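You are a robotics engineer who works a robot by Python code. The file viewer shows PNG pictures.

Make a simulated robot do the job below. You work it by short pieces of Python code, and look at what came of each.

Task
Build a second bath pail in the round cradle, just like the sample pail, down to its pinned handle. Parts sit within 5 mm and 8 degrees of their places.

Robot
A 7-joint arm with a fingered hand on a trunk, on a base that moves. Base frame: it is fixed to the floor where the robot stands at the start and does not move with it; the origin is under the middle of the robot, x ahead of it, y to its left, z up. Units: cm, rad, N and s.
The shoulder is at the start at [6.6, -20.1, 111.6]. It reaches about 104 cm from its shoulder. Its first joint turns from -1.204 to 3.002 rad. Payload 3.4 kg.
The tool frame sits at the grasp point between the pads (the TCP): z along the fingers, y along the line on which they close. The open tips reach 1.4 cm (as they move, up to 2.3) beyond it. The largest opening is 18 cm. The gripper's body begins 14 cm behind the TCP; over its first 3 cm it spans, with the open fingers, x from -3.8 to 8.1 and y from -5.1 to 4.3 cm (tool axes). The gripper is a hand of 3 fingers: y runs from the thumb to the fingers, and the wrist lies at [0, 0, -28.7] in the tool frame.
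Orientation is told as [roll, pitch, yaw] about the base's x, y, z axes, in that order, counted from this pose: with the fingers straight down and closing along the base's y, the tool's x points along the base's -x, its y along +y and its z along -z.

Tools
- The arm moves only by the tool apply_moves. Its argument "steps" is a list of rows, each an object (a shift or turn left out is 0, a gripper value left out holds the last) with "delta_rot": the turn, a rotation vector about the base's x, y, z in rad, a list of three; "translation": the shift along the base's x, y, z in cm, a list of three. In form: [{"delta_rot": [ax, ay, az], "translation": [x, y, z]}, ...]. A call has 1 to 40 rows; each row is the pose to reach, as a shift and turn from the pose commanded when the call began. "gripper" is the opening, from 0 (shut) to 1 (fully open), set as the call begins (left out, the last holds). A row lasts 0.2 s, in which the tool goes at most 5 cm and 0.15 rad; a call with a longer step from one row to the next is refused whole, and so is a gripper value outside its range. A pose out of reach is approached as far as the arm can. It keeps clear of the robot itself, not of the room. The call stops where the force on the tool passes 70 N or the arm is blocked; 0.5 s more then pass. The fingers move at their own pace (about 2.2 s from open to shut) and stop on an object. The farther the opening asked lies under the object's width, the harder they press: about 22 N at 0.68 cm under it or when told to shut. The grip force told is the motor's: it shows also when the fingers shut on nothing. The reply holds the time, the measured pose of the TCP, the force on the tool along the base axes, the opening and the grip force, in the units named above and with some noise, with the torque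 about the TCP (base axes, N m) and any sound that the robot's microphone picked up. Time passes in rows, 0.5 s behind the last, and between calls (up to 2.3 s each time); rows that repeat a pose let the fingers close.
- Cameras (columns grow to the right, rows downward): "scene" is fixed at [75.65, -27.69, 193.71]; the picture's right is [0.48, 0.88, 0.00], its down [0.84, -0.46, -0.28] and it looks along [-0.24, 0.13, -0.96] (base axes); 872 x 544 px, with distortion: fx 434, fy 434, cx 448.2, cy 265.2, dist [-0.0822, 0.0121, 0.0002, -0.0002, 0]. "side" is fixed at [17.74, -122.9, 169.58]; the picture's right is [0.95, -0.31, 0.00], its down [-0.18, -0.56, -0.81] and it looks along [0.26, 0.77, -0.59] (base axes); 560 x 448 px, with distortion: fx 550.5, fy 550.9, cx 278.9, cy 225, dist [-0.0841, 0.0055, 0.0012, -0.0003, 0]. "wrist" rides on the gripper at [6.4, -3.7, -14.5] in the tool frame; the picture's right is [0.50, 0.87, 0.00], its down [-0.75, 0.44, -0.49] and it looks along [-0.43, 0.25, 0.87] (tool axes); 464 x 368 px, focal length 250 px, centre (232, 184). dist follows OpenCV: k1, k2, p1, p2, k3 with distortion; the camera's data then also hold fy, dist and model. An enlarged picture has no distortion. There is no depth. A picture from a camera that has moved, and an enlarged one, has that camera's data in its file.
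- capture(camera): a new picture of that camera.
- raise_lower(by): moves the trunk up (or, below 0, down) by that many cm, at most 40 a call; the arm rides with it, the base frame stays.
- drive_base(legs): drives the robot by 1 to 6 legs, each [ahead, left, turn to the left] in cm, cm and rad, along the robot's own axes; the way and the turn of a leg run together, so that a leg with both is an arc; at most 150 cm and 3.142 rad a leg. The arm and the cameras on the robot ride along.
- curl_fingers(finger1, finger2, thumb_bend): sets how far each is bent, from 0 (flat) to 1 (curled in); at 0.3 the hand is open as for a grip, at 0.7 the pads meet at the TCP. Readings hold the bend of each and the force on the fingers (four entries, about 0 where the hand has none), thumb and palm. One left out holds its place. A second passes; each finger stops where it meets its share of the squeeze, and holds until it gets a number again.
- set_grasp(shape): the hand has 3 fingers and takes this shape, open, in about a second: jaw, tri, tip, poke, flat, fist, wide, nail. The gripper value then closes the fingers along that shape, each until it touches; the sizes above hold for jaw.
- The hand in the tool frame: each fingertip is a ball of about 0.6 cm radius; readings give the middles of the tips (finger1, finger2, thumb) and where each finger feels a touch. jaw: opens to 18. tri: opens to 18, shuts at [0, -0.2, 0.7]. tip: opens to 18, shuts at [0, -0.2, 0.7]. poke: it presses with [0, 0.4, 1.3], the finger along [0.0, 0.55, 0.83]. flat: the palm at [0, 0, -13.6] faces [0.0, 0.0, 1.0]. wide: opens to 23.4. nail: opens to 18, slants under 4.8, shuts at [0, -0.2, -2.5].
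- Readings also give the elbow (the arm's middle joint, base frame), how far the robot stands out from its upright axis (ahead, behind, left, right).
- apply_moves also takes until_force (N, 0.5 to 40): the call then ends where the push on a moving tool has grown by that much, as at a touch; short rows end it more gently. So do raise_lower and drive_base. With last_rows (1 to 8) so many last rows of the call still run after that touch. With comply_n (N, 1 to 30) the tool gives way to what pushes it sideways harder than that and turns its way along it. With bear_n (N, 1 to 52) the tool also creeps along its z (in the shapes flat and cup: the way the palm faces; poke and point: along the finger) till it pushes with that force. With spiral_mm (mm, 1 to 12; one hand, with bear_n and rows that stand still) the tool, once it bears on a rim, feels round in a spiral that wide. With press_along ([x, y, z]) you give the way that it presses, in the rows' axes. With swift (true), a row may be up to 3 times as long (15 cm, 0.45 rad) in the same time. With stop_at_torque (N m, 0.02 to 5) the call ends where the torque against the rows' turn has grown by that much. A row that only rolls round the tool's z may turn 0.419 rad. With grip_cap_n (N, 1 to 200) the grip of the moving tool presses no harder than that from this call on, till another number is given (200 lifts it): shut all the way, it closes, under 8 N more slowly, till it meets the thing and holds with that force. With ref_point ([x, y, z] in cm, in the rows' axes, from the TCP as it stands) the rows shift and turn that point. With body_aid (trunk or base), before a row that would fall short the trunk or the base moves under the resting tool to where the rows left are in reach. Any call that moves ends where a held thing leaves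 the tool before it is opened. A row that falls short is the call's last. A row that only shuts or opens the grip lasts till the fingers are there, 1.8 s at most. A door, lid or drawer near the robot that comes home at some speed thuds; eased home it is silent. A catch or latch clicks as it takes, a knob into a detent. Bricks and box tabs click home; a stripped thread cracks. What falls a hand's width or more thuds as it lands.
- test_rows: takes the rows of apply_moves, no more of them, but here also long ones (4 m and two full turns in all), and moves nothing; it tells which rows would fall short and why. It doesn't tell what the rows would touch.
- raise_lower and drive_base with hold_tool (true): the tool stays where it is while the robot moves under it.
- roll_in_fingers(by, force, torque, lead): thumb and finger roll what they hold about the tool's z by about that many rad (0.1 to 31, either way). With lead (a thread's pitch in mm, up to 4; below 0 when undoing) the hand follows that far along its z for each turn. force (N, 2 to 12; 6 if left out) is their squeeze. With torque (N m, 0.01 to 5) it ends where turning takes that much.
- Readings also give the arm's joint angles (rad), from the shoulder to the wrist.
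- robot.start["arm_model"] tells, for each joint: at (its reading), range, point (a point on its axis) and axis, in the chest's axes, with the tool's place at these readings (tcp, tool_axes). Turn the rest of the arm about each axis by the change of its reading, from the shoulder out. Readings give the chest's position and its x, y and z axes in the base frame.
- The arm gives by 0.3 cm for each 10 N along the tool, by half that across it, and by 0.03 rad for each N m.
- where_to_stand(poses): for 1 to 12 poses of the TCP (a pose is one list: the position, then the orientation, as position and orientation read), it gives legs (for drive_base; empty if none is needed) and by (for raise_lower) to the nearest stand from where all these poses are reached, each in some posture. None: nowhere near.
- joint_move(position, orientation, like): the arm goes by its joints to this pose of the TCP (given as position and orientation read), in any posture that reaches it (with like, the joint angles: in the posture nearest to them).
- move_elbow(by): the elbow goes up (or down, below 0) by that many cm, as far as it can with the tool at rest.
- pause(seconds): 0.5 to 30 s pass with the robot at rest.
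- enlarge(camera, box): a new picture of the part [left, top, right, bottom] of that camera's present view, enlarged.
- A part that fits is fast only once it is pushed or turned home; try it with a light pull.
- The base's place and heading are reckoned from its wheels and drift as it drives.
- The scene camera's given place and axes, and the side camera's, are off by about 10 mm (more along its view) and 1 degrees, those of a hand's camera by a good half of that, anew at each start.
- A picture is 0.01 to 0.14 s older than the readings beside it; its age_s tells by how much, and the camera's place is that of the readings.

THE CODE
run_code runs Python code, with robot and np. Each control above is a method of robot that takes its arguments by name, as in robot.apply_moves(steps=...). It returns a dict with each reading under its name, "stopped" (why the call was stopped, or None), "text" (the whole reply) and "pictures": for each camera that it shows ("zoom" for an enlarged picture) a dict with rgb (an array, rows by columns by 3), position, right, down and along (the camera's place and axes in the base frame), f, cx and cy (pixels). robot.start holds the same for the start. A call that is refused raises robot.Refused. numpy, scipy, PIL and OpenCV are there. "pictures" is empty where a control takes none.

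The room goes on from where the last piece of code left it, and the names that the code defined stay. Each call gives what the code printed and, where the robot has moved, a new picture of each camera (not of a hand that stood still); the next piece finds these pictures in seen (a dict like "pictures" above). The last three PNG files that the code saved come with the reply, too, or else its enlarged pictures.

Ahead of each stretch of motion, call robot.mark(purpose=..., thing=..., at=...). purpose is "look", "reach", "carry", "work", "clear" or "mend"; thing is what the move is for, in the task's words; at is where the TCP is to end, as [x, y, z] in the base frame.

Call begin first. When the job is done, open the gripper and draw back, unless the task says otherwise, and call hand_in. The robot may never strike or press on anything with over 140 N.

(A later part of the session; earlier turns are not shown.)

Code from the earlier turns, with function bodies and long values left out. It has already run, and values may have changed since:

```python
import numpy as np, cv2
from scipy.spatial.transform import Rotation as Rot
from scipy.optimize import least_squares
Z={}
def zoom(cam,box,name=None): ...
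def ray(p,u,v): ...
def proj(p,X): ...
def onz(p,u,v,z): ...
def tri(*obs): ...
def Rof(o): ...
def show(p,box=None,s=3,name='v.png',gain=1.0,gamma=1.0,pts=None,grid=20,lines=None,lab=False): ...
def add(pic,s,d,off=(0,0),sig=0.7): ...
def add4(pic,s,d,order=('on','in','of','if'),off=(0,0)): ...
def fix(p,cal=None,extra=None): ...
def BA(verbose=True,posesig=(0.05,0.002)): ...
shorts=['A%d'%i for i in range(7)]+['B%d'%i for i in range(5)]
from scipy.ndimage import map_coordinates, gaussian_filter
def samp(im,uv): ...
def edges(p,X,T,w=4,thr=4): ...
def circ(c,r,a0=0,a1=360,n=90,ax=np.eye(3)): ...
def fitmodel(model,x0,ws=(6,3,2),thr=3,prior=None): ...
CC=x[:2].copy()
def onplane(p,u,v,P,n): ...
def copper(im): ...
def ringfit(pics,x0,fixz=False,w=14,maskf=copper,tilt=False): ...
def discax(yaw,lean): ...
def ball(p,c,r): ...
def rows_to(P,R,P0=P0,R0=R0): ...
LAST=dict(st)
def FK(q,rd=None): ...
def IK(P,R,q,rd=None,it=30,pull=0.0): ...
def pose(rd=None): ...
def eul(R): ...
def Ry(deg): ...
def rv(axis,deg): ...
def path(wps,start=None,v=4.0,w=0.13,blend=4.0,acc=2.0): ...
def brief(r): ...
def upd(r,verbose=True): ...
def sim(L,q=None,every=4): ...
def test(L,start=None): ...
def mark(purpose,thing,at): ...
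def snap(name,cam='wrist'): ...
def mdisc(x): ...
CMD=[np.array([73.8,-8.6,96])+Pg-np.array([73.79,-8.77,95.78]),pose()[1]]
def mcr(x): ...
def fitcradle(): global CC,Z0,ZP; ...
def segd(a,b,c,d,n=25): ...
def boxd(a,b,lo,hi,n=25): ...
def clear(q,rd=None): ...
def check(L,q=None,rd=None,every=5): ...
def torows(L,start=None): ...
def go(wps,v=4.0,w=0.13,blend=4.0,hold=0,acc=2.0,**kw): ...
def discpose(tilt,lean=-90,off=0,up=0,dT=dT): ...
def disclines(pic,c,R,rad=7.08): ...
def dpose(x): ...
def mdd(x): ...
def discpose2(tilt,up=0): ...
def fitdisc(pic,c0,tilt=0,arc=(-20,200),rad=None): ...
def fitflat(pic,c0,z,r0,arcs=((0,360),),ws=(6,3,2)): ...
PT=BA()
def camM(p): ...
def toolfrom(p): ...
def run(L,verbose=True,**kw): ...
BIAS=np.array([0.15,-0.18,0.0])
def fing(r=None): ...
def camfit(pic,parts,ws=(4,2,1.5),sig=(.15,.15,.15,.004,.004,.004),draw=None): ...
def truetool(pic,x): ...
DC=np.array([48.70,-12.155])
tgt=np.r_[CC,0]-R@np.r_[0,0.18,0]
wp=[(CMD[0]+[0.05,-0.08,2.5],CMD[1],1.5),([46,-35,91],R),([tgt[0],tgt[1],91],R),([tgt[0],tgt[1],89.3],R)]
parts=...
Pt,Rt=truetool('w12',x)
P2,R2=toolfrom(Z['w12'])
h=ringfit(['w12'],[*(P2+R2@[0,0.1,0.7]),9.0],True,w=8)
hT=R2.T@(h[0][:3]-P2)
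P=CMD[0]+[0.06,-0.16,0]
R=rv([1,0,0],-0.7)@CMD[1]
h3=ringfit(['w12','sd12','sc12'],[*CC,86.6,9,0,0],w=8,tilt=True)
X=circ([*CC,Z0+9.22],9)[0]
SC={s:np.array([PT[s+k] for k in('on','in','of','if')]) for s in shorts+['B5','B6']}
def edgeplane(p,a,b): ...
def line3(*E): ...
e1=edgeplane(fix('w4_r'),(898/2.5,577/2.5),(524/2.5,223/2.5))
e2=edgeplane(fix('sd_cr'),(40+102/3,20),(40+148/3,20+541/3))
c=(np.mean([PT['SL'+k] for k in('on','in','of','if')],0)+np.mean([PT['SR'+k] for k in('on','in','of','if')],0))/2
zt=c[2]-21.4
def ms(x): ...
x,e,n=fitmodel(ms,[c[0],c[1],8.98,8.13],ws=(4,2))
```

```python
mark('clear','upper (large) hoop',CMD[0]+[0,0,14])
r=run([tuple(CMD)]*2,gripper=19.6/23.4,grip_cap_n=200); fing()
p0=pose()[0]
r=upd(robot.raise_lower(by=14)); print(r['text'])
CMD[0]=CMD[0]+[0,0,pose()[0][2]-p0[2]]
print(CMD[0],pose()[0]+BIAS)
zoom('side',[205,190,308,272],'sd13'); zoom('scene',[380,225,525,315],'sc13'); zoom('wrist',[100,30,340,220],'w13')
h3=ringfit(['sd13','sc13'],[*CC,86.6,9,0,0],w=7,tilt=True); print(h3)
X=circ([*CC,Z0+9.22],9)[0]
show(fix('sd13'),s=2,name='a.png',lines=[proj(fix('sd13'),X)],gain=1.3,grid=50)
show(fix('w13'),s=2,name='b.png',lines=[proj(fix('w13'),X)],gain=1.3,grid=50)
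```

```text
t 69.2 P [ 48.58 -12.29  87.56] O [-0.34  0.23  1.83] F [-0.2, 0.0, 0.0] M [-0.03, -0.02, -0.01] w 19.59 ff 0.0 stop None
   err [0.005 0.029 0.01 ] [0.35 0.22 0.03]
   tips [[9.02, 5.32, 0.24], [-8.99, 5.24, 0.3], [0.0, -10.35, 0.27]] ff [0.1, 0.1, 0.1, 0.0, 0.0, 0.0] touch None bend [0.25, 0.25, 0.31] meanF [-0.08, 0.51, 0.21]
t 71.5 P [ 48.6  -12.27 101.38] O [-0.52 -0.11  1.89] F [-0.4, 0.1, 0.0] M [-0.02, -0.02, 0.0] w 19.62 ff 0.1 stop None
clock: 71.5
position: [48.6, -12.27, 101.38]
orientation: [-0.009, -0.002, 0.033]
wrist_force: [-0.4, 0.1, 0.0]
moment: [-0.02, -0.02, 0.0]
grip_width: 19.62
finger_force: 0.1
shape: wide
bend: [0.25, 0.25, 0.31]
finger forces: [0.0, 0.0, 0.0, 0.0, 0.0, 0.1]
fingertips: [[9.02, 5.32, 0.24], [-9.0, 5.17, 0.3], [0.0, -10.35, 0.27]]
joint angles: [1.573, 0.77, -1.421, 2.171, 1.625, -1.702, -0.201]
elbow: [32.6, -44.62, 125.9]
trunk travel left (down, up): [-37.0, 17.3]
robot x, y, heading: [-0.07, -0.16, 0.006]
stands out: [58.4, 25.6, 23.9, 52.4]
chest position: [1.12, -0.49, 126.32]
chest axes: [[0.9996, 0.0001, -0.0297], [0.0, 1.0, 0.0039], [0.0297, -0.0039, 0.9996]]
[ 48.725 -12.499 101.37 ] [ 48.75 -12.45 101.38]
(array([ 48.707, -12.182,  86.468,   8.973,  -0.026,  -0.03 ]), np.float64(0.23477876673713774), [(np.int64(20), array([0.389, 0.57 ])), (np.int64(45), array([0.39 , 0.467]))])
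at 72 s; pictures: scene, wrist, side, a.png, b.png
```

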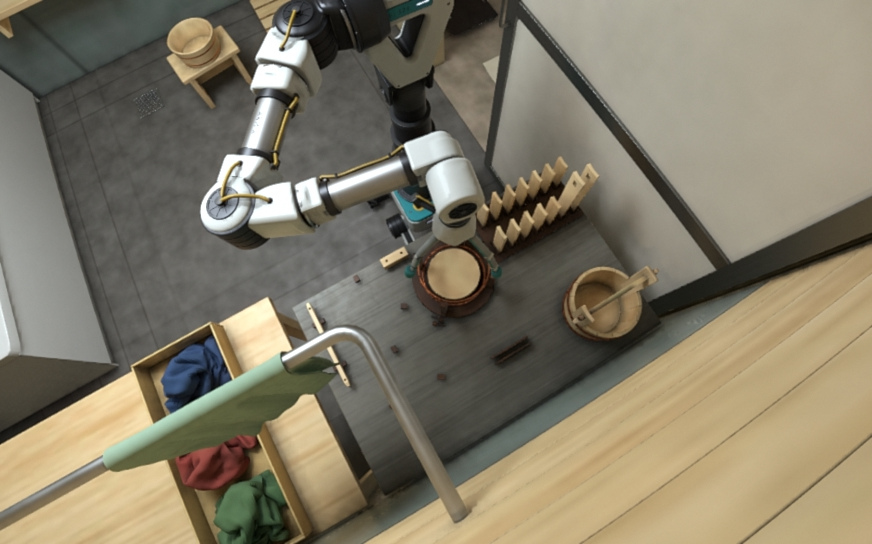

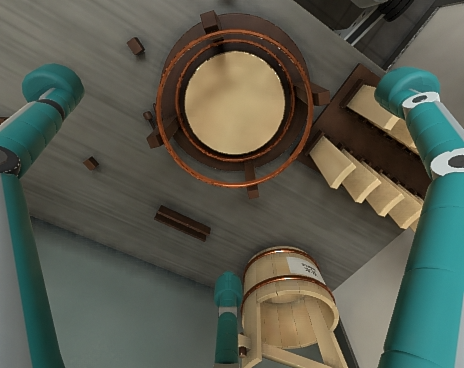

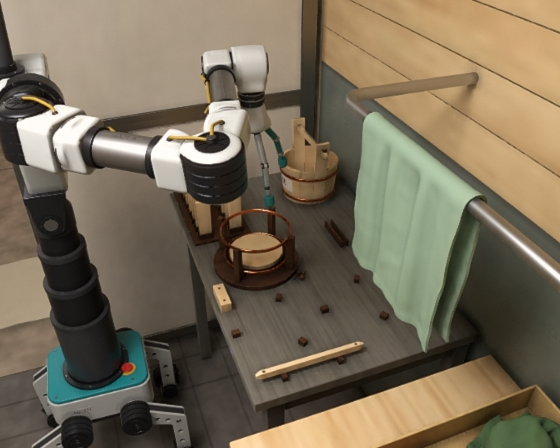

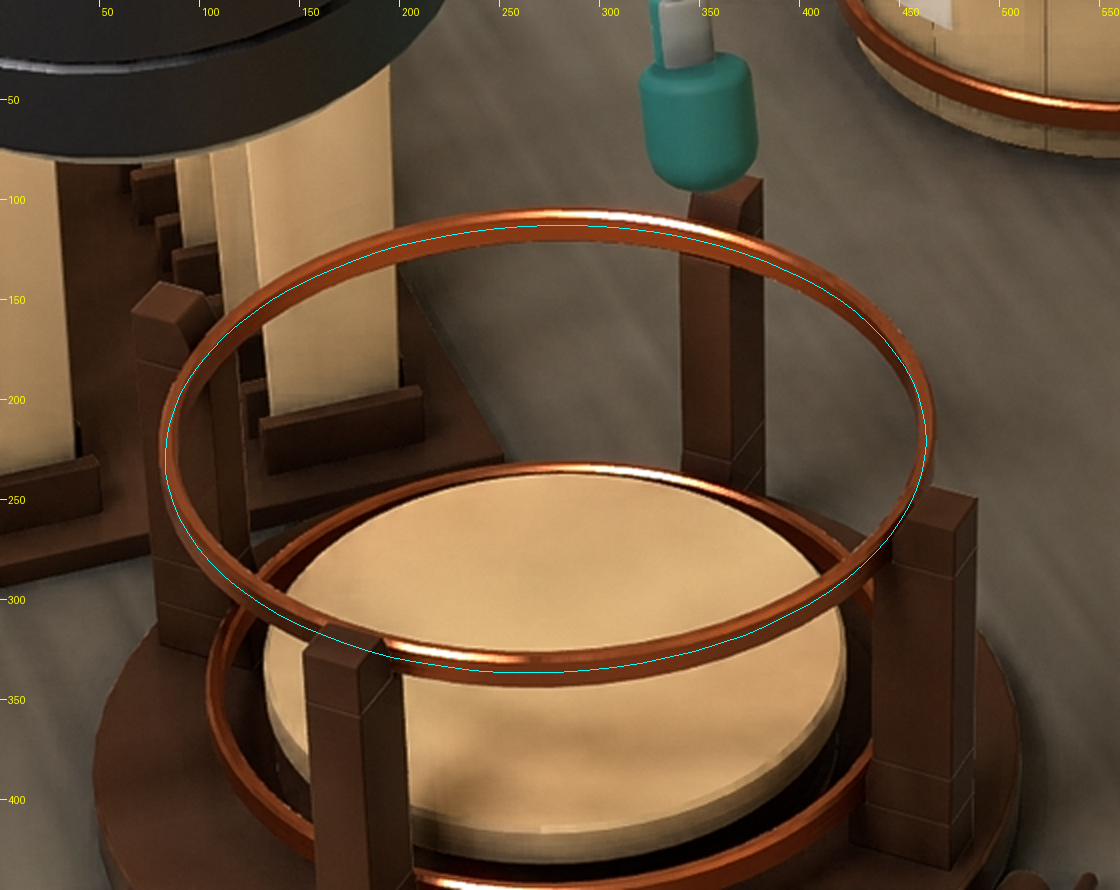

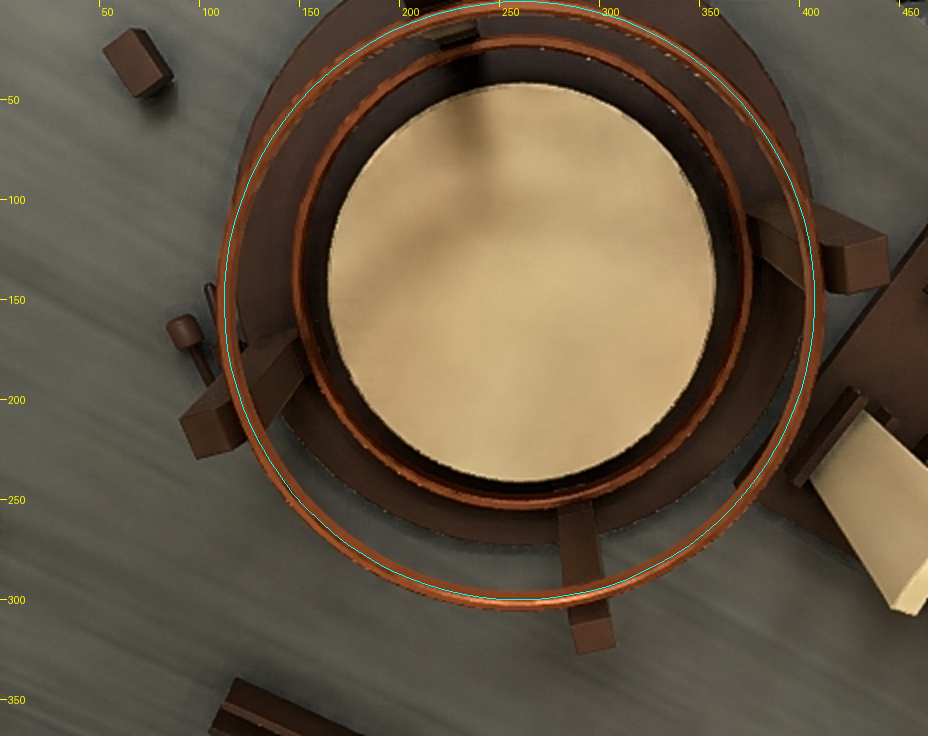

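```python
cop2=lambda im:(lambda f:(f[...,0]>1.6*f[...,1])&(f[...,0]>2.5*f[...,2])&(f[...,0]>85)|((f[...,0]>200)&(f[...,0]>1.3*f[...,1])))(im.astype(float))
print('upper',ringfit(['sc13'],[*CC,Z0+9.35,9],True,w=6,maskf=cop2)); print('lower',ringfit(['sc4'],[*CC,Z0+1.95,8.38],True,w=6,maskf=cop2)); print(CC,DC,Z0)
TAN=np.tan(np.radians(5)); ALPHA=np.radians(12.65); TH=0.85; RM0=7.475
HS,HT=11.95,21.4
def conept(H,phi,h,d):
    "point of a stave in its own frame (origin: middle of the top face; x outward, z along the stave)"
    phi,h,d=np.broadcast_arrays(phi,h,d); r=RM0+TAN*h+d
    X=np.stack([r*np.cos(phi)-(RM0+TAN*H),r*np.sin(phi),h-H],-1)
    return X@rv([0,1,0],5)
BETA=91.75
PC=np.array([48.68,-12.155])
def slot(k,H=HS,s=0.0,dr=0.03,dth=0.0):
    Rz=rv([0,0,1],BETA+k*360/14+dth)
    return np.r_[PC,Z0]+Rz@[RM0+TAN*H+dr+0.06*s,0,H+s],Rz@rv([0,1,0],5)
def rackpose(n):
    c=SC[n].mean(0); Rz=rv([0,0,1],-90+2.0); H=HT if n in('B5','B6') else HS
    return c+Rz[:,0]*(RM0+TAN*H)*(1-np.cos(ALPHA)),Rz
# stave frame in the tool frame (thumb on the outer face)
G0=(np.array([0,-0.23,-0.35]),np.c_[[0,-1,0],[-1,0,0],[0,0,-1]].astype(float))
def toolfor(S,G):
    R=S[1]@G[1].T; return S[0]-R@G[0],R
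print(np.linalg.det(G0[1]),np.degrees(eul(toolfor(rackpose('B0'),G0)[1])))
def yawof(R): return np.degrees(eul(R)[2])
def via(A,B,yawA,yawB,pts):
    "poses at the points pts=[(P,frac)], turning from A to B the long or short way as the yaws tell"
    out=[]; Bt=rv([0,0,1],yawA-yawB)@B; d=Rot.from_matrix(Bt@A.T).as_rotvec()
    for P,f in pts: out.append((np.array(P,float),rv([0,0,1],(yawB-yawA)*f)@Rot.from_rotvec(d*f).as_matrix()@A))
    return out
YAW={k:(BETA+k*360/14+90+180)%360-180 for k in range(14)}; print(YAW)
def unwrapped_rows(L):
    rows=torows(L); prev=np.zeros(3)
    for r in rows:
        v=np.array(r['delta_rot']); a=np.linalg.norm(v)
        if a>1e-6:
            w=v/a*(a-2*np.pi)
            if np.linalg.norm(w-prev)<np.linalg.norm(v-prev): v=w
        r['delta_rot']=[float(x) for x in v]; prev=v
    return rows
for k,n,H,y in ((8,'B0',HS,None),(13,'B4',HS,None),(1,'A5',HS,None),(0,'B6',HT,-178.25),(0,'B6',HT,181.75),(7,'B5',HT,None)):
    a=toolfor(rackpose(n),G0); b=toolfor(slot(k,H,13.5),G0); c=toolfor(slot(k,H,0),G0); y=y or YAW[k]
    A=(a[0]+[0,0,14],a[1])
    L=[(a[0]+[0,0,6],a[1]),a,A]+via(a[1],b[1],2,y,[(A[0]+(b[0]-A[0])*f,f) for f in(.2,.4,.6,.8,1)])+[c]
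    print(k,n,y,robot.test_rows(steps=unwrapped_rows(L))['text'].split('fingertips')[0])
    LL=path(L,start=tuple(CMD),blend=0); q=check(LL,every=0); print('   q',q)
```

```text
upper (array([ 48.669, -12.177,  86.734,   8.975]), np.float64(0.31669854979638), [(np.int64(61), array([0.222, 0.349]))])
lower (array([ 48.656, -12.096,  79.334,   8.357]), np.float64(0.21649109213250972), [(np.int64(113), array([0.219, 0.293]))])
[ 48.659 -12.159] [ 48.7   -12.155] 77.38403407110084
1.0 [0. 0. 2.]
{0: -178.25, 1: -152.53571428571428, 2: -126.82142857142856, 3: -101.10714285714289, 4: -75.39285714285711, 5: -49.678571428571445, 6: -23.96428571428578, 7: 1.75, 8: 27.46428571428578, 9: 53.178571428571445, 10: 78.89285714285711, 11: 104.60714285714289, 12: 130.32142857142856, 13: 156.03571428571422}
8 B0 27.46428571428578 every row is in reach

{}
   q [ 1.325  0.894 -1.454  1.985  1.447 -1.504 -0.97 ]
13 B4 156.03571428571422 every row is in reach

{'hand-tall': 0.9}
   q [ 1.363  0.484 -1.522  1.887  1.376 -1.666 -2.896]
1 A5 -152.53571428571428 every row is in reach

{'fore-wallL': 6.0, 'hand-wallL': 6.5, 'hand-tall': 3.0}
   q [ 1.385  0.57  -1.614  2.192  1.298 -1.631  2.72 ]
0 B6 -178.25 every row is in reach

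{'fore-wallL': 1.4, 'hand-wallL': 1.9}
   q [ 2.165  0.315 -2.168  2.042  1.922 -1.1    3.002]
0 B6 181.75 would fall short: row 8, 9 (row 8: joint 6, 7 at its end (1 is at the shoulder); short by 1.3 cm and 0.122 rad; another posture of the arm reaches the last pose; with body_aid the robot looks for a place from which the rows are in reach)

{'fore-wallL': 1.4, 'hand-wallL': 1.9}
   q [ 1.586  0.493 -1.538  2.054  1.571 -1.691 -3.002]
7 B5 1.75 every row is in reach

{'fore-wallL': 5.7, 'hand-wallL': 6.2}
   q [ 1.376  1.013 -1.278  2.17   1.571 -1.648 -0.46 ]
at 72 s; pictures: scene, wrist, side
```

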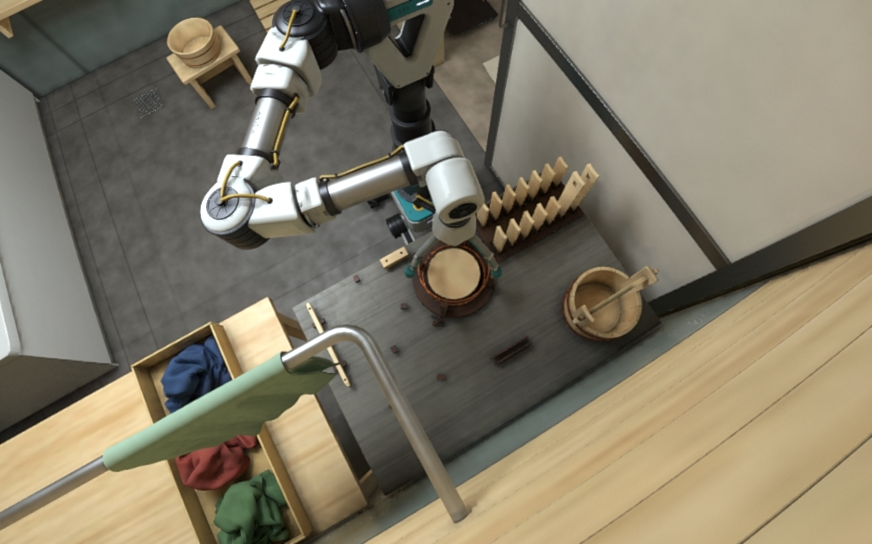

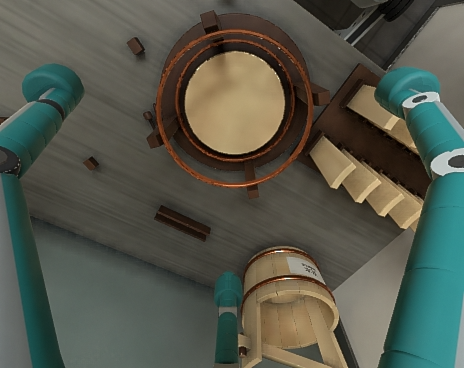

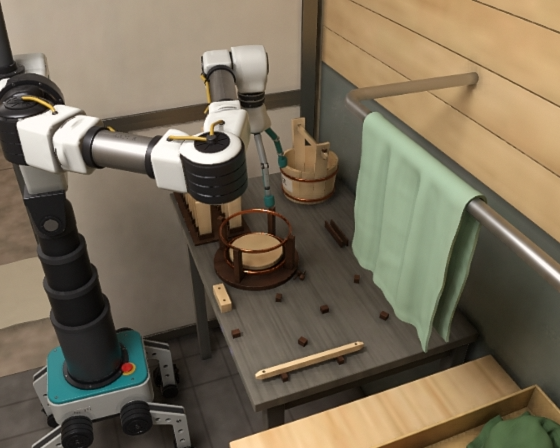

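```python
Pg,Rg=toolfor(rackpose('B0'),G0); print(Pg)
mark('reach','short stave',Pg)
r=go([([47.5,-1,99],Rg),(Pg+[0,0,3.0],Rg)],blend=6,v=2.2,gripper=3.2/23.4,grip_cap_n=10); fing()
zoom('wrist',[140,70,330,240],'wa')
def stave_edges(S,H,names,n=24):
    P,R=S; out=[]
    def seg(f):
        t=np.linspace(0.04,0.96,n); X=f(t); T=f(t+1e-3)-X; T/=np.linalg.norm(T,axis=1)[:,None]; return X@R.T+P,T@R.T
    a=ALPHA; d=TH/2
    D={'top_o':lambda t:conept(H,(2*t-1)*a,H,d),'top_i':lambda t:conept(H,(2*t-1)*a,H,-d),
       'top_p':lambda t:conept(H,a,H,(2*t-1)*d),'top_m':lambda t:conept(H,-a,H,(2*t-1)*d),
       'bot_o':lambda t:conept(H,(2*t-1)*a,0,d),'bot_i':lambda t:conept(H,(2*t-1)*a,0,-d),
       'bot_p':lambda t:conept(H,a,0,(2*t-1)*d),'bot_m':lambda t:conept(H,-a,0,(2*t-1)*d),
       'po':lambda t:conept(H,a,t*H,d),'pi':lambda t:conept(H,a,t*H,-d),'mo':lambda t:conept(H,-a,t*H,d),'mi':lambda t:conept(H,-a,t*H,-d)}
    return [seg(D[k]) for k in names]
ALLE=['top_o','top_i','top_p','top_m','bot_o','bot_i','bot_p','bot_m','po','pi','mo','mi']
p=fix('wa'); Pt,Rt=toolfrom(Z['wa']); print('tool',Pt,np.degrees(eul(Rt)),CMD[0])
tp=np.array(LAST['fingertips'])@Rt.T+Pt
show(p,s=2.5,name='a.png',lines=[proj(p,X) for n in('B0','B1') for X,T in stave_edges(rackpose(n),HS,ALLE)]+[ball(p,t,.45) for t in tp],grid=50,gain=1.2)
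```

```text
[46.971  2.827 88.419]
t 74.4 P [46.78  3.11 91.72] O [0.17 0.29 1.78] F [0.0, 0.1, 0.2] M [-0.01, -0.01, -0.01] w 3.11 ff 0.0 stop None
   err [-0.041  0.103  0.301] [ 0.16  0.29 -0.22]
   tips [[1.84, 1.03, 0.69], [-1.91, 1.04, 0.73], [0.02, -2.2, 0.67]] ff [0.0, 0.0, 0.1, 0.0, 0.1, 0.0] touch None bend [0.63, 0.63, 0.63] meanF None
tool [47.041  3.049 91.591] [0.055 0.292 1.877] [46.971  2.827 91.419]
at 74 s; pictures: scene, wrist, side, a.png
```

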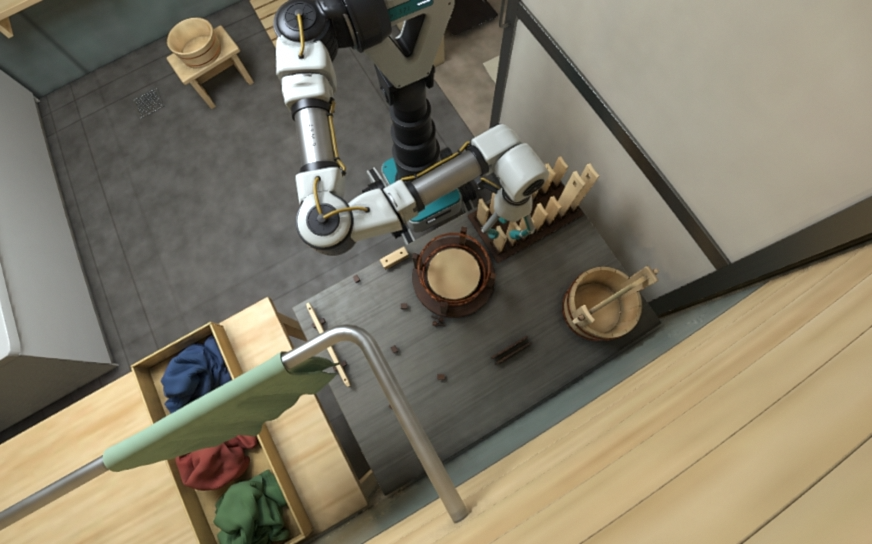

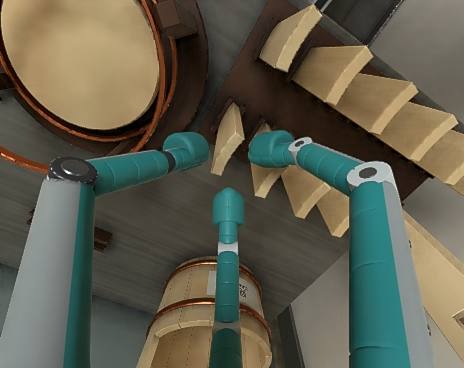

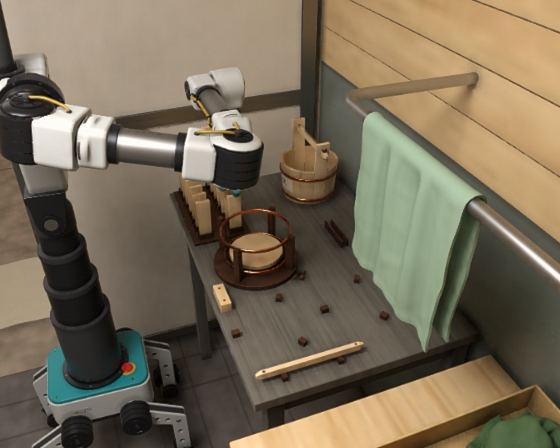

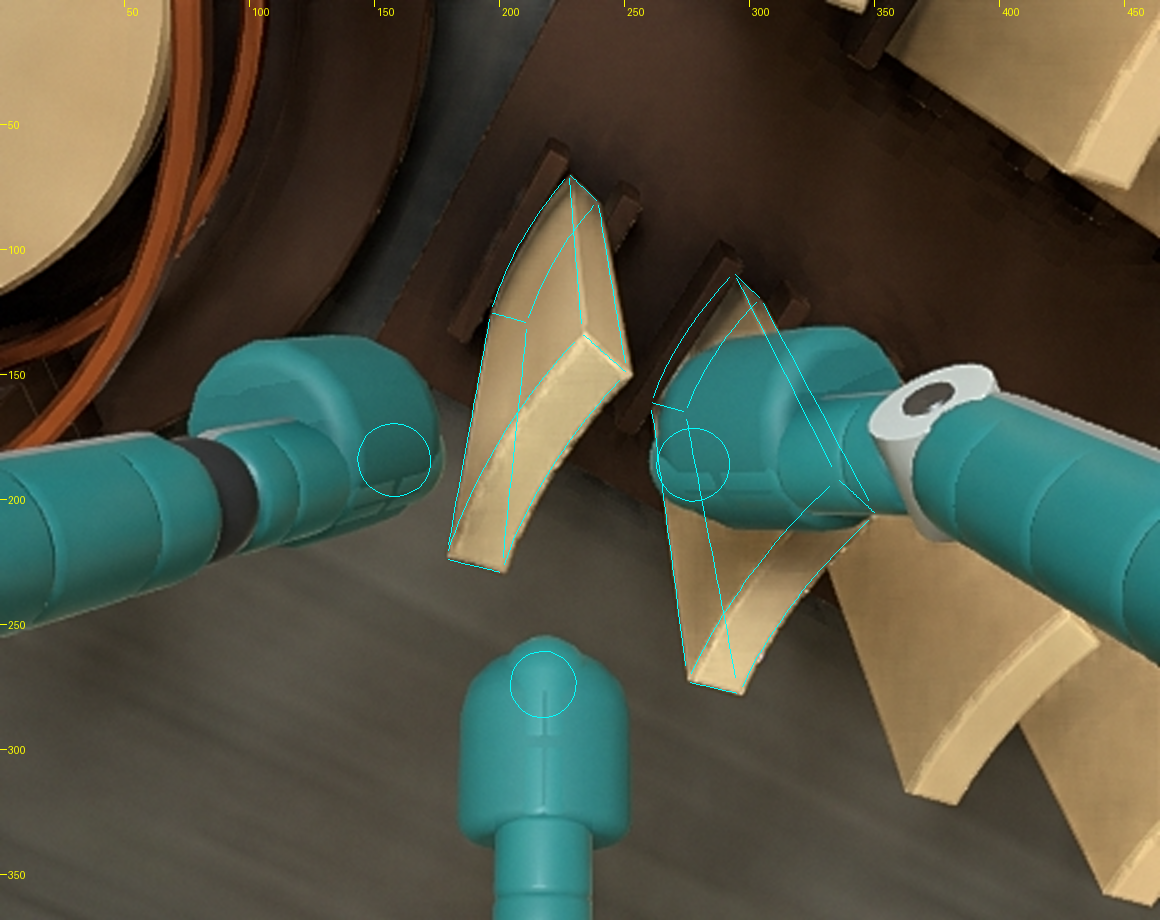

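```python
def notgreen(p,uv,rad=3):
    f=p['rgb'].astype(float); g=((f[...,1]>f[...,0]+8)&(f[...,2]>f[...,0]+6)).astype(np.uint8)
    g=cv2.dilate(g,np.ones((2*rad+1,2*rad+1),np.uint8))
    return map_coordinates(g,[uv[:,1]-.5,uv[:,0]-.5],order=0,mode='nearest')==0
def move6(S,x): return S[0]+S[1]@x[:3],S[1]@Rot.from_rotvec(x[3:]).as_matrix()
def fitstave(views,S0,H,ws=(7,3,2),sig=(.3,.3,.3,.05,.05,.08)):
    "views: list of (camera dict, edge names, weight)"
    x=np.zeros(6)
    for w in ws:
        E=[]
        for p,names,wt in views:
            e=[]
            for X,T in stave_edges(move6(S0,x),H,names):
                q,nn,ok=edges(p,X,T,w,3); e.append((q,nn,ok&notgreen(p,q)))
            E.append(e)
        def res(x):
            S=move6(S0,x); r=[x/np.array(sig)*0.5]
            for (p,names,wt),e in zip(views,E):
                r+=[((proj(p,X)-q)*nn).sum(1)[ok]*wt for (X,T),(q,nn,ok) in zip(stave_edges(S,H,names),e)]
            return np.concatenate(r)
        S=least_squares(res,x,loss='cauchy',f_scale=0.6); x=S.x
    return move6(S0,x),np.median(np.abs(S.fun[6:])),len(S.fun)-6
def intool(S,T): return T[1].T@(S[0]-T[0]),T[1].T@S[1]
def inworld(G,T): return T[0]+T[1]@G[0],T[1]@G[1]
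def dG(G,Gr=G0): return 'pos %s rot(stave axes, deg) %s'%(G[0],np.degrees(Rot.from_matrix(Gr[1].T@G[1]).as_rotvec()).round(2))
S,e,n=fitstave([(fix('wa'),['top_o','top_i','top_p','top_m','po','mo','mi','bot_o','bot_m'],1)],rackpose('B0'),HS); G=intool(S,toolfrom(Z['wa'])); print(e,n,dG(G))
d=CMD[1]@(G[0]-G0[0]); print(d)
r=go([(CMD[0]+d,CMD[1])],v=1.5); fing()
r=upd(robot.curl_fingers(finger1=0.665,finger2=0.665,thumb_bend=0.72)); fing()
zoom('wrist',[170,90,290,220],'wb'); p=fix('wb'); T=toolfrom(Z['wb'])
S,e,n=fitstave([(p,['top_o','top_i','top_p','top_m','po','mo','mi','bot_o','bot_m'],1)],inworld(G0,T),HS,ws=(9,4,2)); G=intool(S,T); print(e,n,dG(G))
show(p,s=2.5,name='a.png',lines=[proj(p,X) for X,T_ in stave_edges(S,HS,ALLE)],grid=50,gain=1.2)
```

```text
0.2519299831509225 208 pos [ 0.046 -0.378  2.96 ] rot(stave axes, deg) [ 0.29 -0.23 -1.06]
[-0.041 -0.15  -3.31 ]
t 75.5 P [46.78  3.01 88.21] O [0.17 0.29 1.78] F [0.2, 0.7, 0.2] M [0.02, 0.0, -0.01] w 3.11 ff 0.1 stop None
   err [0.    0.153 0.101] [ 0.16  0.29 -0.22]
   tips [[1.84, 1.03, 0.69], [-1.91, 1.04, 0.73], [0.02, -2.2, 0.67]] ff [0.1, 0.1, 0.0, 0.0, 0.0, 0.1] touch None bend [0.63, 0.63, 0.63] meanF None
t 77.0 P [46.79  3.02 88.22] O [0.17 0.17 1.78] F [-0.6, -1.3, 1.0] M [-0.01, 0.04, -0.01] w 0.9 ff 4.7 stop None
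   tips [[1.38, 0.88, 0.69], [-1.37, 0.84, 0.79], [0.01, -1.15, 0.79]] ff [2.5, 2.5, 0.1, 0.0, 4.9, 0.0] touch [[1.48, 0.3, 0.77], [-1.44, 0.27, 0.81], [-0.02, -0.83, 0.84]] bend [0.66, 0.66, 0.69] meanF [0.0, 0.02, 0.21]
0.21483162933693933 152 pos [ 0.103 -0.327 -0.54 ] rot(stave axes, deg) [ 0.59  0.96 -0.56]
at 77 s; pictures: scene, wrist, side, a.png
```

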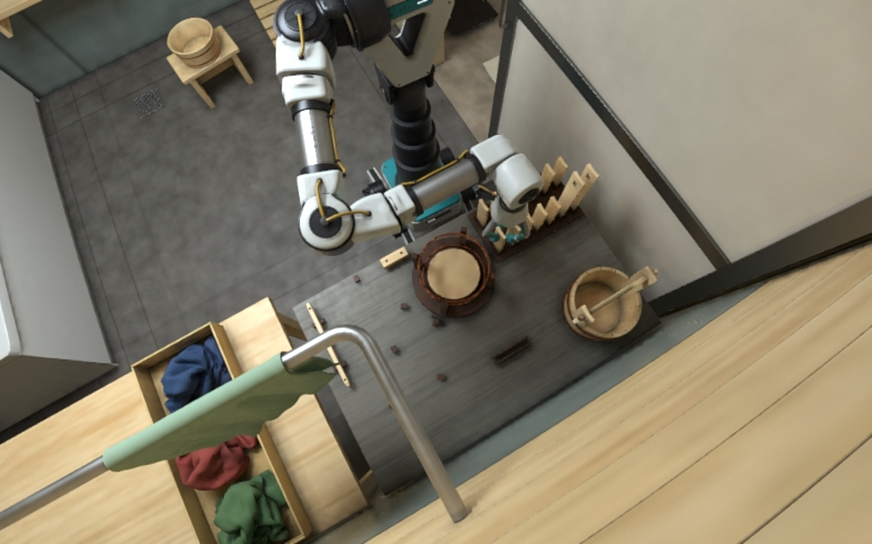

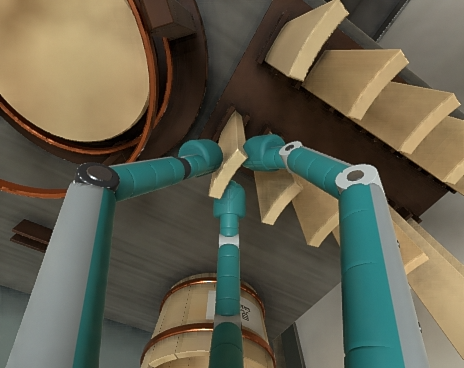

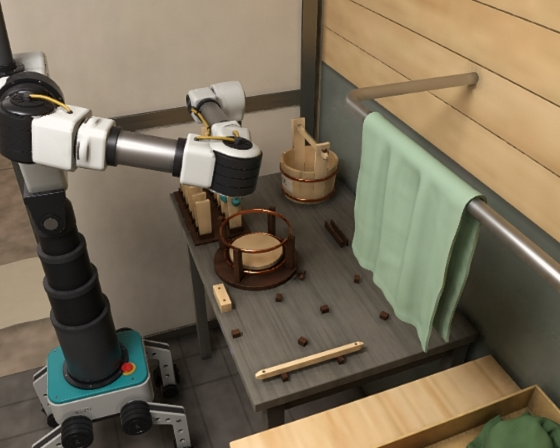

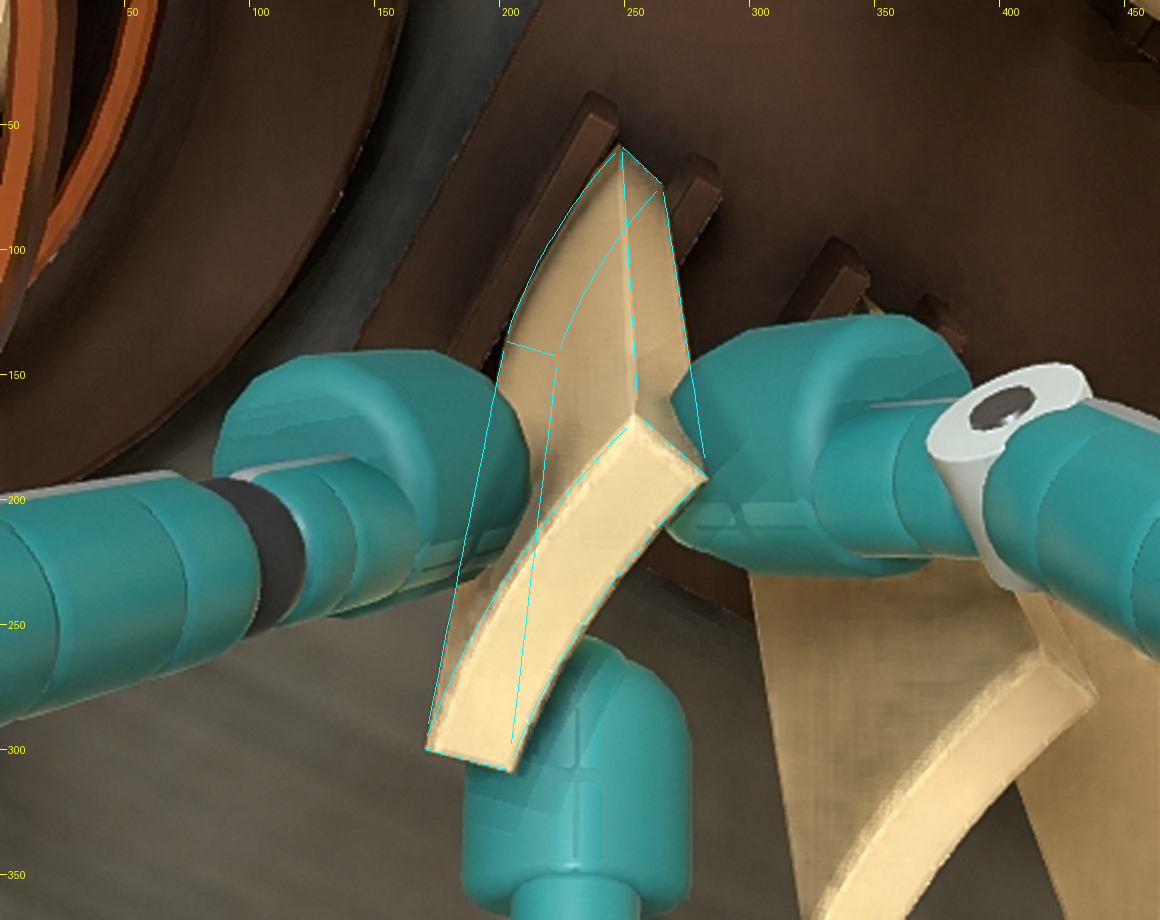

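```python
def torows(L,start=None):
    P,R=start or CMD; rows=[]; prev=np.zeros(3)
    for p,r in L:
        v=Rot.from_matrix(r@R.T).as_rotvec(); a=np.linalg.norm(v)
        if a>1:
            w=v/a*(a-2*np.pi)
            if np.linalg.norm(w-prev)<np.linalg.norm(v-prev): v=w
        prev=v; rows.append(dict(translation=[round(float(x),4) for x in p-P],delta_rot=[round(float(x),5) for x in v]))
    return rows
SH=12.8
def carry(k,H,G,yaw0=2.0,v=4.5,w=0.145):
    b=toolfor(slot(k,H,SH),G); A=CMD[0]+[0,0,0]; ztop=b[0][2]+0.6
    up=np.r_[A[:2],ztop]; end=np.r_[b[0][:2],ztop]
    wp=[(A+[0,0,2],CMD[1],2.5),(np.r_[A[:2],ztop-1.2],CMD[1])]+via(CMD[1],b[1],yaw0,YAW[k],[(up+(end-up)*f,f) for f in (.12,.35,.6,.85)])+[b]
    return path(wp,start=tuple(CMD),v=v,w=w,blend=2.5)
G1=G
mark('carry','short stave',toolfor(slot(8),G1)[0])
L=carry(8,HS,G1); print(len(L)); r=run(L); fing()
zoom('wrist',[90,40,370,262],'wc')
p=fix('wc'); T=toolfrom(Z['wc'])
S,e,n=fitstave([(p,['top_o','top_i','top_p','top_m','po','mo','mi','bot_o','bot_m'],1)],inworld(G1,T),HS,ws=(7,3,2)); G=intool(S,T); print(e,n,dG(G))
def cradle_parts(): return [circ([*DC,ZP+1.1],7.05,n=120)]
show(p,s=2.5,name='a.png',lines=[proj(p,X) for X,T_ in stave_edges(S,HS,ALLE)+cradle_parts()],grid=50,gain=1.3)
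def boxaround(cam,X,w):
    u,v=proj(fix('S0'+cam),X)[0]; W,Hh=(872,544) if cam=='scene' else (560,448); h=w*Hh/W
    return [int(u-w/2),int(v-h/2),int(u+w/2),int(v+h/2)]
zoom('scene',boxaround('scene',S[0]-[0,0,8],145),'sce'); zoom('side',boxaround('side',S[0]-[0,0,8],110),'sde')
show(fix('sce'),s=1.5,name='b.png',lines=[proj(fix('sce'),X) for X,T_ in stave_edges(S,HS,ALLE)],grid=50)
show(fix('sde'),s=2,name='c.png',lines=[proj(fix('sde'),X) for X,T_ in stave_edges(S,HS,ALLE)],grid=50)
```

```text
11
t 79.9 P [ 52.8  -19.97 101.64] O [ 3.9   0.63 28.02] F [0.0, 0.0, 0.1] M [0.01, 0.0, -0.01] w 0.89 ff 4.9 stop None
   err [ 0.057 -0.094  0.022] [-0.17  0.01 -0.05]
   tips [[1.37, 0.62, 0.67], [-1.29, 0.72, 0.73], [0.0, -1.25, 0.96]] ff [2.4, 2.6, 0.0, 0.1, 5.2, 0.0] touch [[1.42, 0.22, 0.69], [-1.3, 0.28, 0.69], [-0.05, -0.94, 0.84]] bend [0.66, 0.67, 0.68] meanF None
0.31675937593410164 80 pos [ 0.406 -0.657 -0.994] rot(stave axes, deg) [0.93 1.5  0.2 ]
at 80 s; pictures: scene, wrist, side, a.png, b.png, c.png
```

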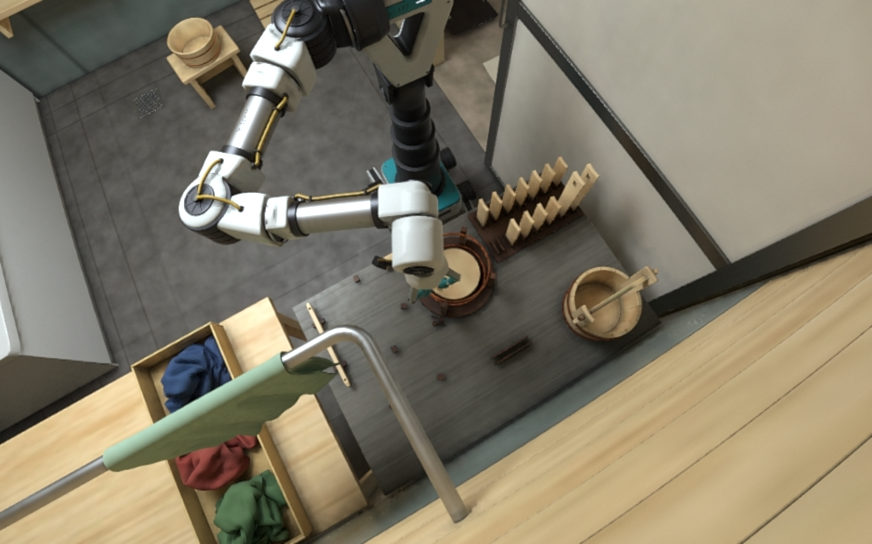

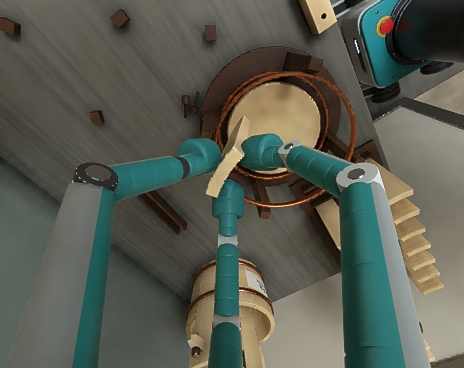

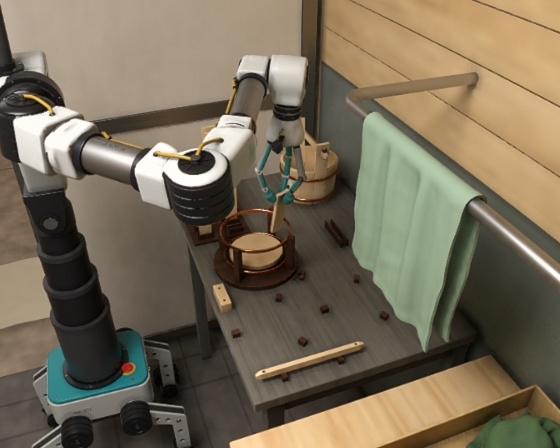

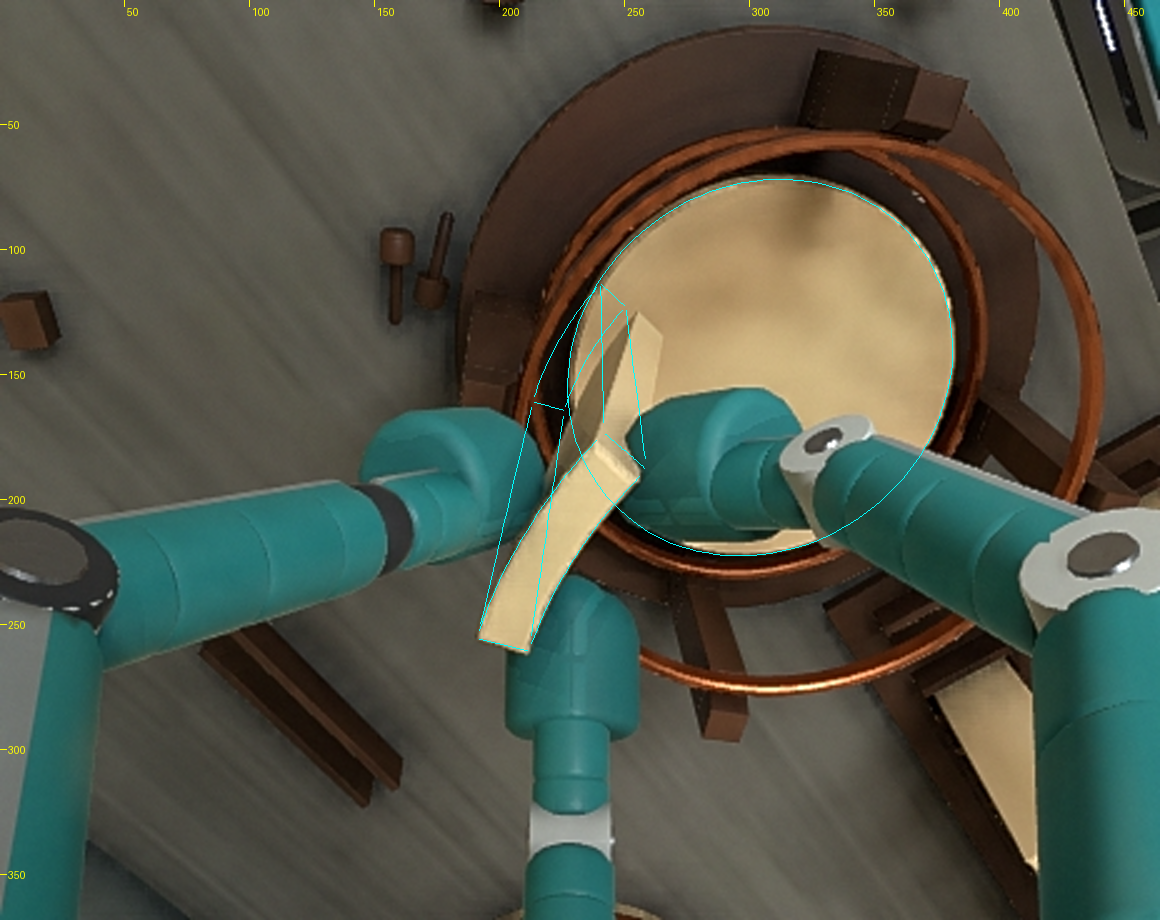

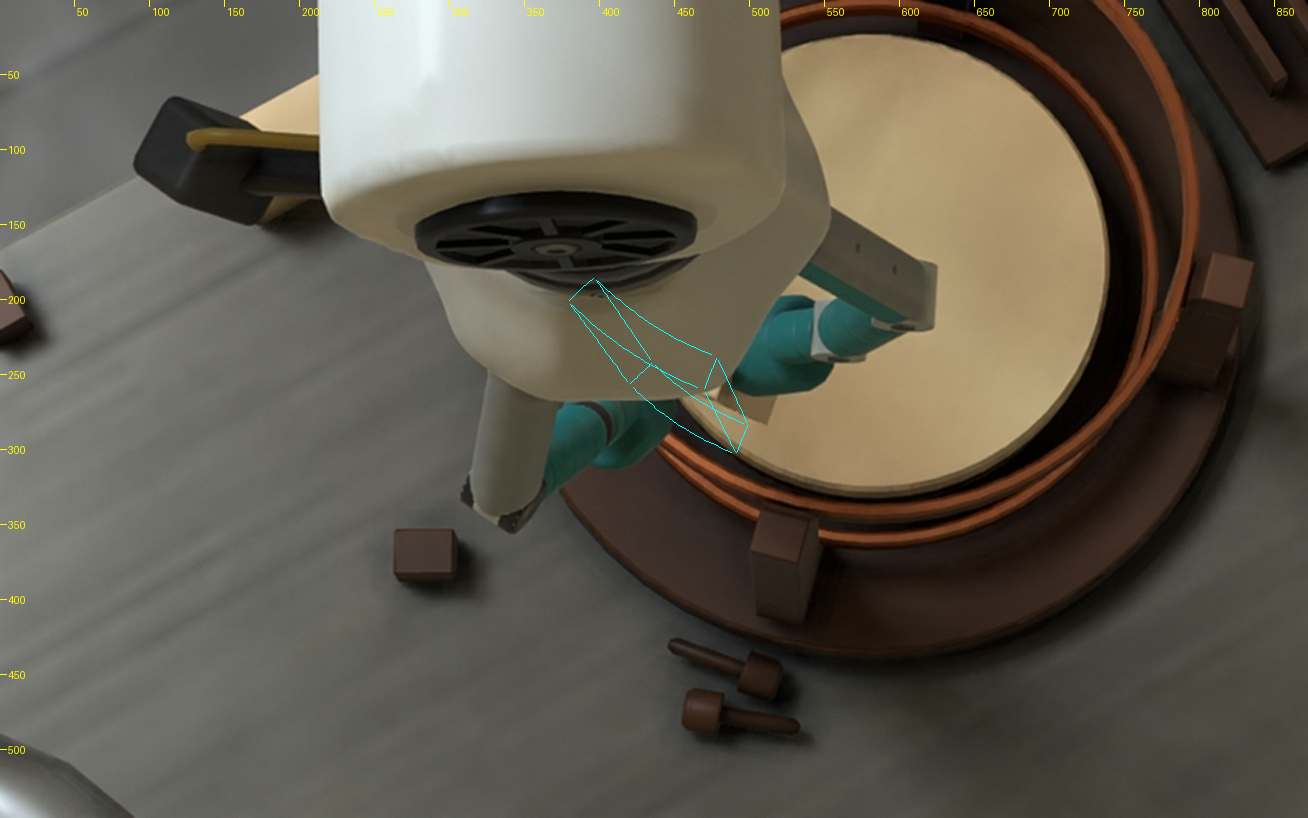

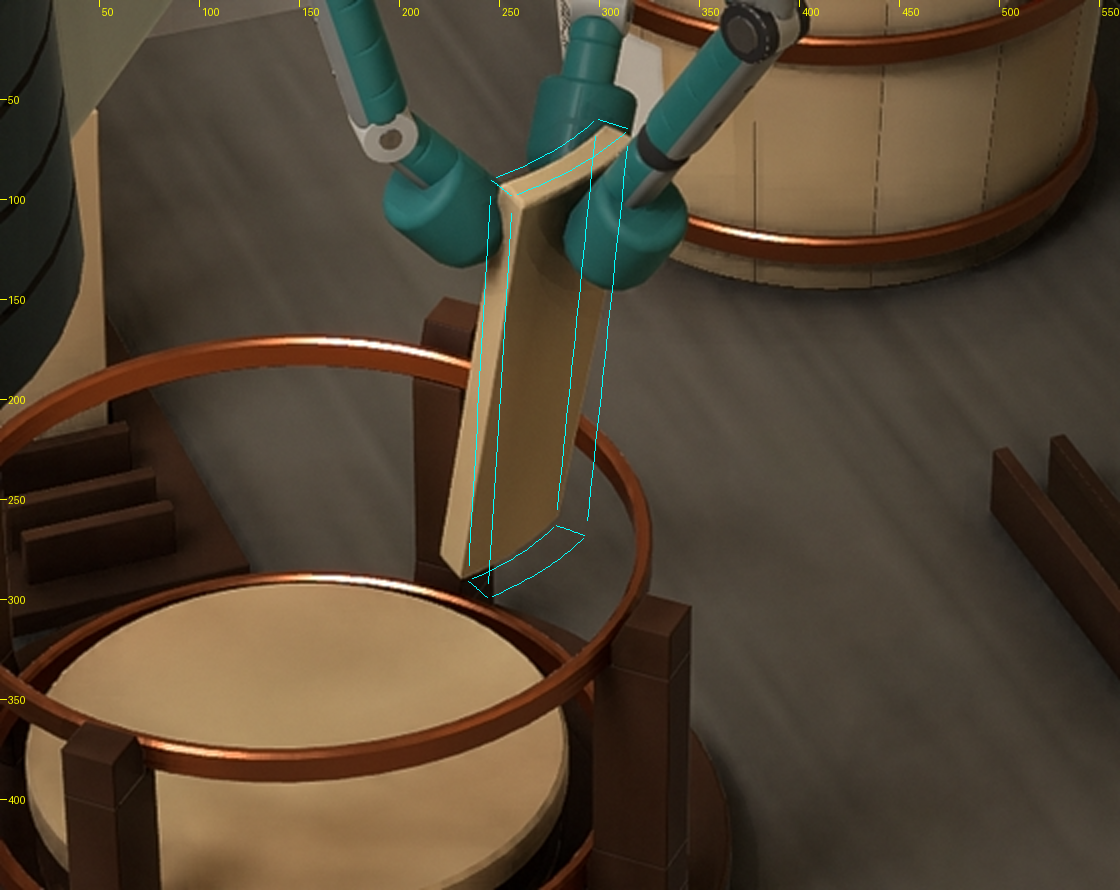

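```python
WE=['top_o','top_i','top_p','top_m','mo','mi','bot_o','bot_m']
def edgescore(p,S,H,names,cache):
    if 'g' not in cache:
        im=gaussian_filter(p['rgb'].astype(float),(1.5,1.5,0)); cache['g']=(np.gradient(im,axis=1),np.gradient(im,axis=0))
        f=p['rgb'].astype(float); g=((f[...,1]>f[...,0]+8)&(f[...,2]>f[...,0]+6)).astype(np.uint8); cache['m']=cv2.dilate(g,np.ones((7,7),np.uint8))
    gx,gy=cache['g']; E=stave_edges(S,H,names,n=14); X=np.concatenate([e[0] for e in E]); T=np.concatenate([e[1] for e in E])
    uv=proj(p,X); t=proj(p,X+.01*T)-uv; t/=np.linalg.norm(t,axis=1)[:,None]
    iu=np.clip(uv[:,0].astype(int),0,gx.shape[1]-1); iv=np.clip(uv[:,1].astype(int),0,gx.shape[0]-1)
    gn=np.linalg.norm(-gx[iv,iu]*t[:,1:2]+gy[iv,iu]*t[:,0:1],axis=1); gt=np.linalg.norm(gx[iv,iu]*t[:,0:1]+gy[iv,iu]*t[:,1:2],axis=1)
    return (np.clip(gn-2*gt,0,5)*(cache['m'][iv,iu]==0)).sum()
def searchstave(p,S0,H,rng=(-14,14),names=WE,rx=(-3,3)):
    cache={}; best=[]
    st=0.5 if H<15 else 0.35
    for ay in np.arange(rng[0],rng[1]+.01,st):
        for ax in np.arange(rx[0],rx[1]+.01,st*1.5):
            Rr=Rot.from_rotvec(np.radians([ax,ay,0])).as_matrix(); piv=np.array([0,0,-1.3])
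            S=(S0[0]+S0[1]@(piv-Rr@piv),S0[1]@Rr); best.append((edgescore(p,S,H,['mo','mi','bot_o','bot_m'],cache),ay,ax,S))
    best.sort(key=lambda b:-b[0]); return best
zoom('wrist',[180,85,290,215],'wd'); p=fix('wd'); T=toolfrom(Z['wd'])
B=searchstave(p,inworld(G1,T),HS); print([(round(b[0]),b[1],b[2]) for b in B[:6]])
S,e,n=fitstave([(p,WE,1)],B[0][3],HS,ws=(8,4,2)); G=intool(S,T); print(e,n,dG(G))
show(p,s=2.5,name='a.png',lines=[proj(p,X) for X,T_ in stave_edges(S,HS,ALLE)],grid=50,gain=1.2)
show(fix('sde'),s=2,name='c.png',lines=[proj(fix('sde'),X) for X,T_ in stave_edges(S,HS,ALLE)],grid=50)
```

```text
[(187, np.float64(5.0), np.float64(0.0)), (167, np.float64(5.5), np.float64(0.0)), (153, np.float64(5.0), np.float64(-0.75)), (121, np.float64(5.0), np.float64(0.75)), (116, np.float64(5.5), np.float64(0.75)), (116, np.float64(5.0), np.float64(2.25))]
0.22685471380052852 143 pos [ 0.072 -0.546 -0.469] rot(stave axes, deg) [0.28 6.7  0.17]
at 80 s; pictures: a.png, c.png
```

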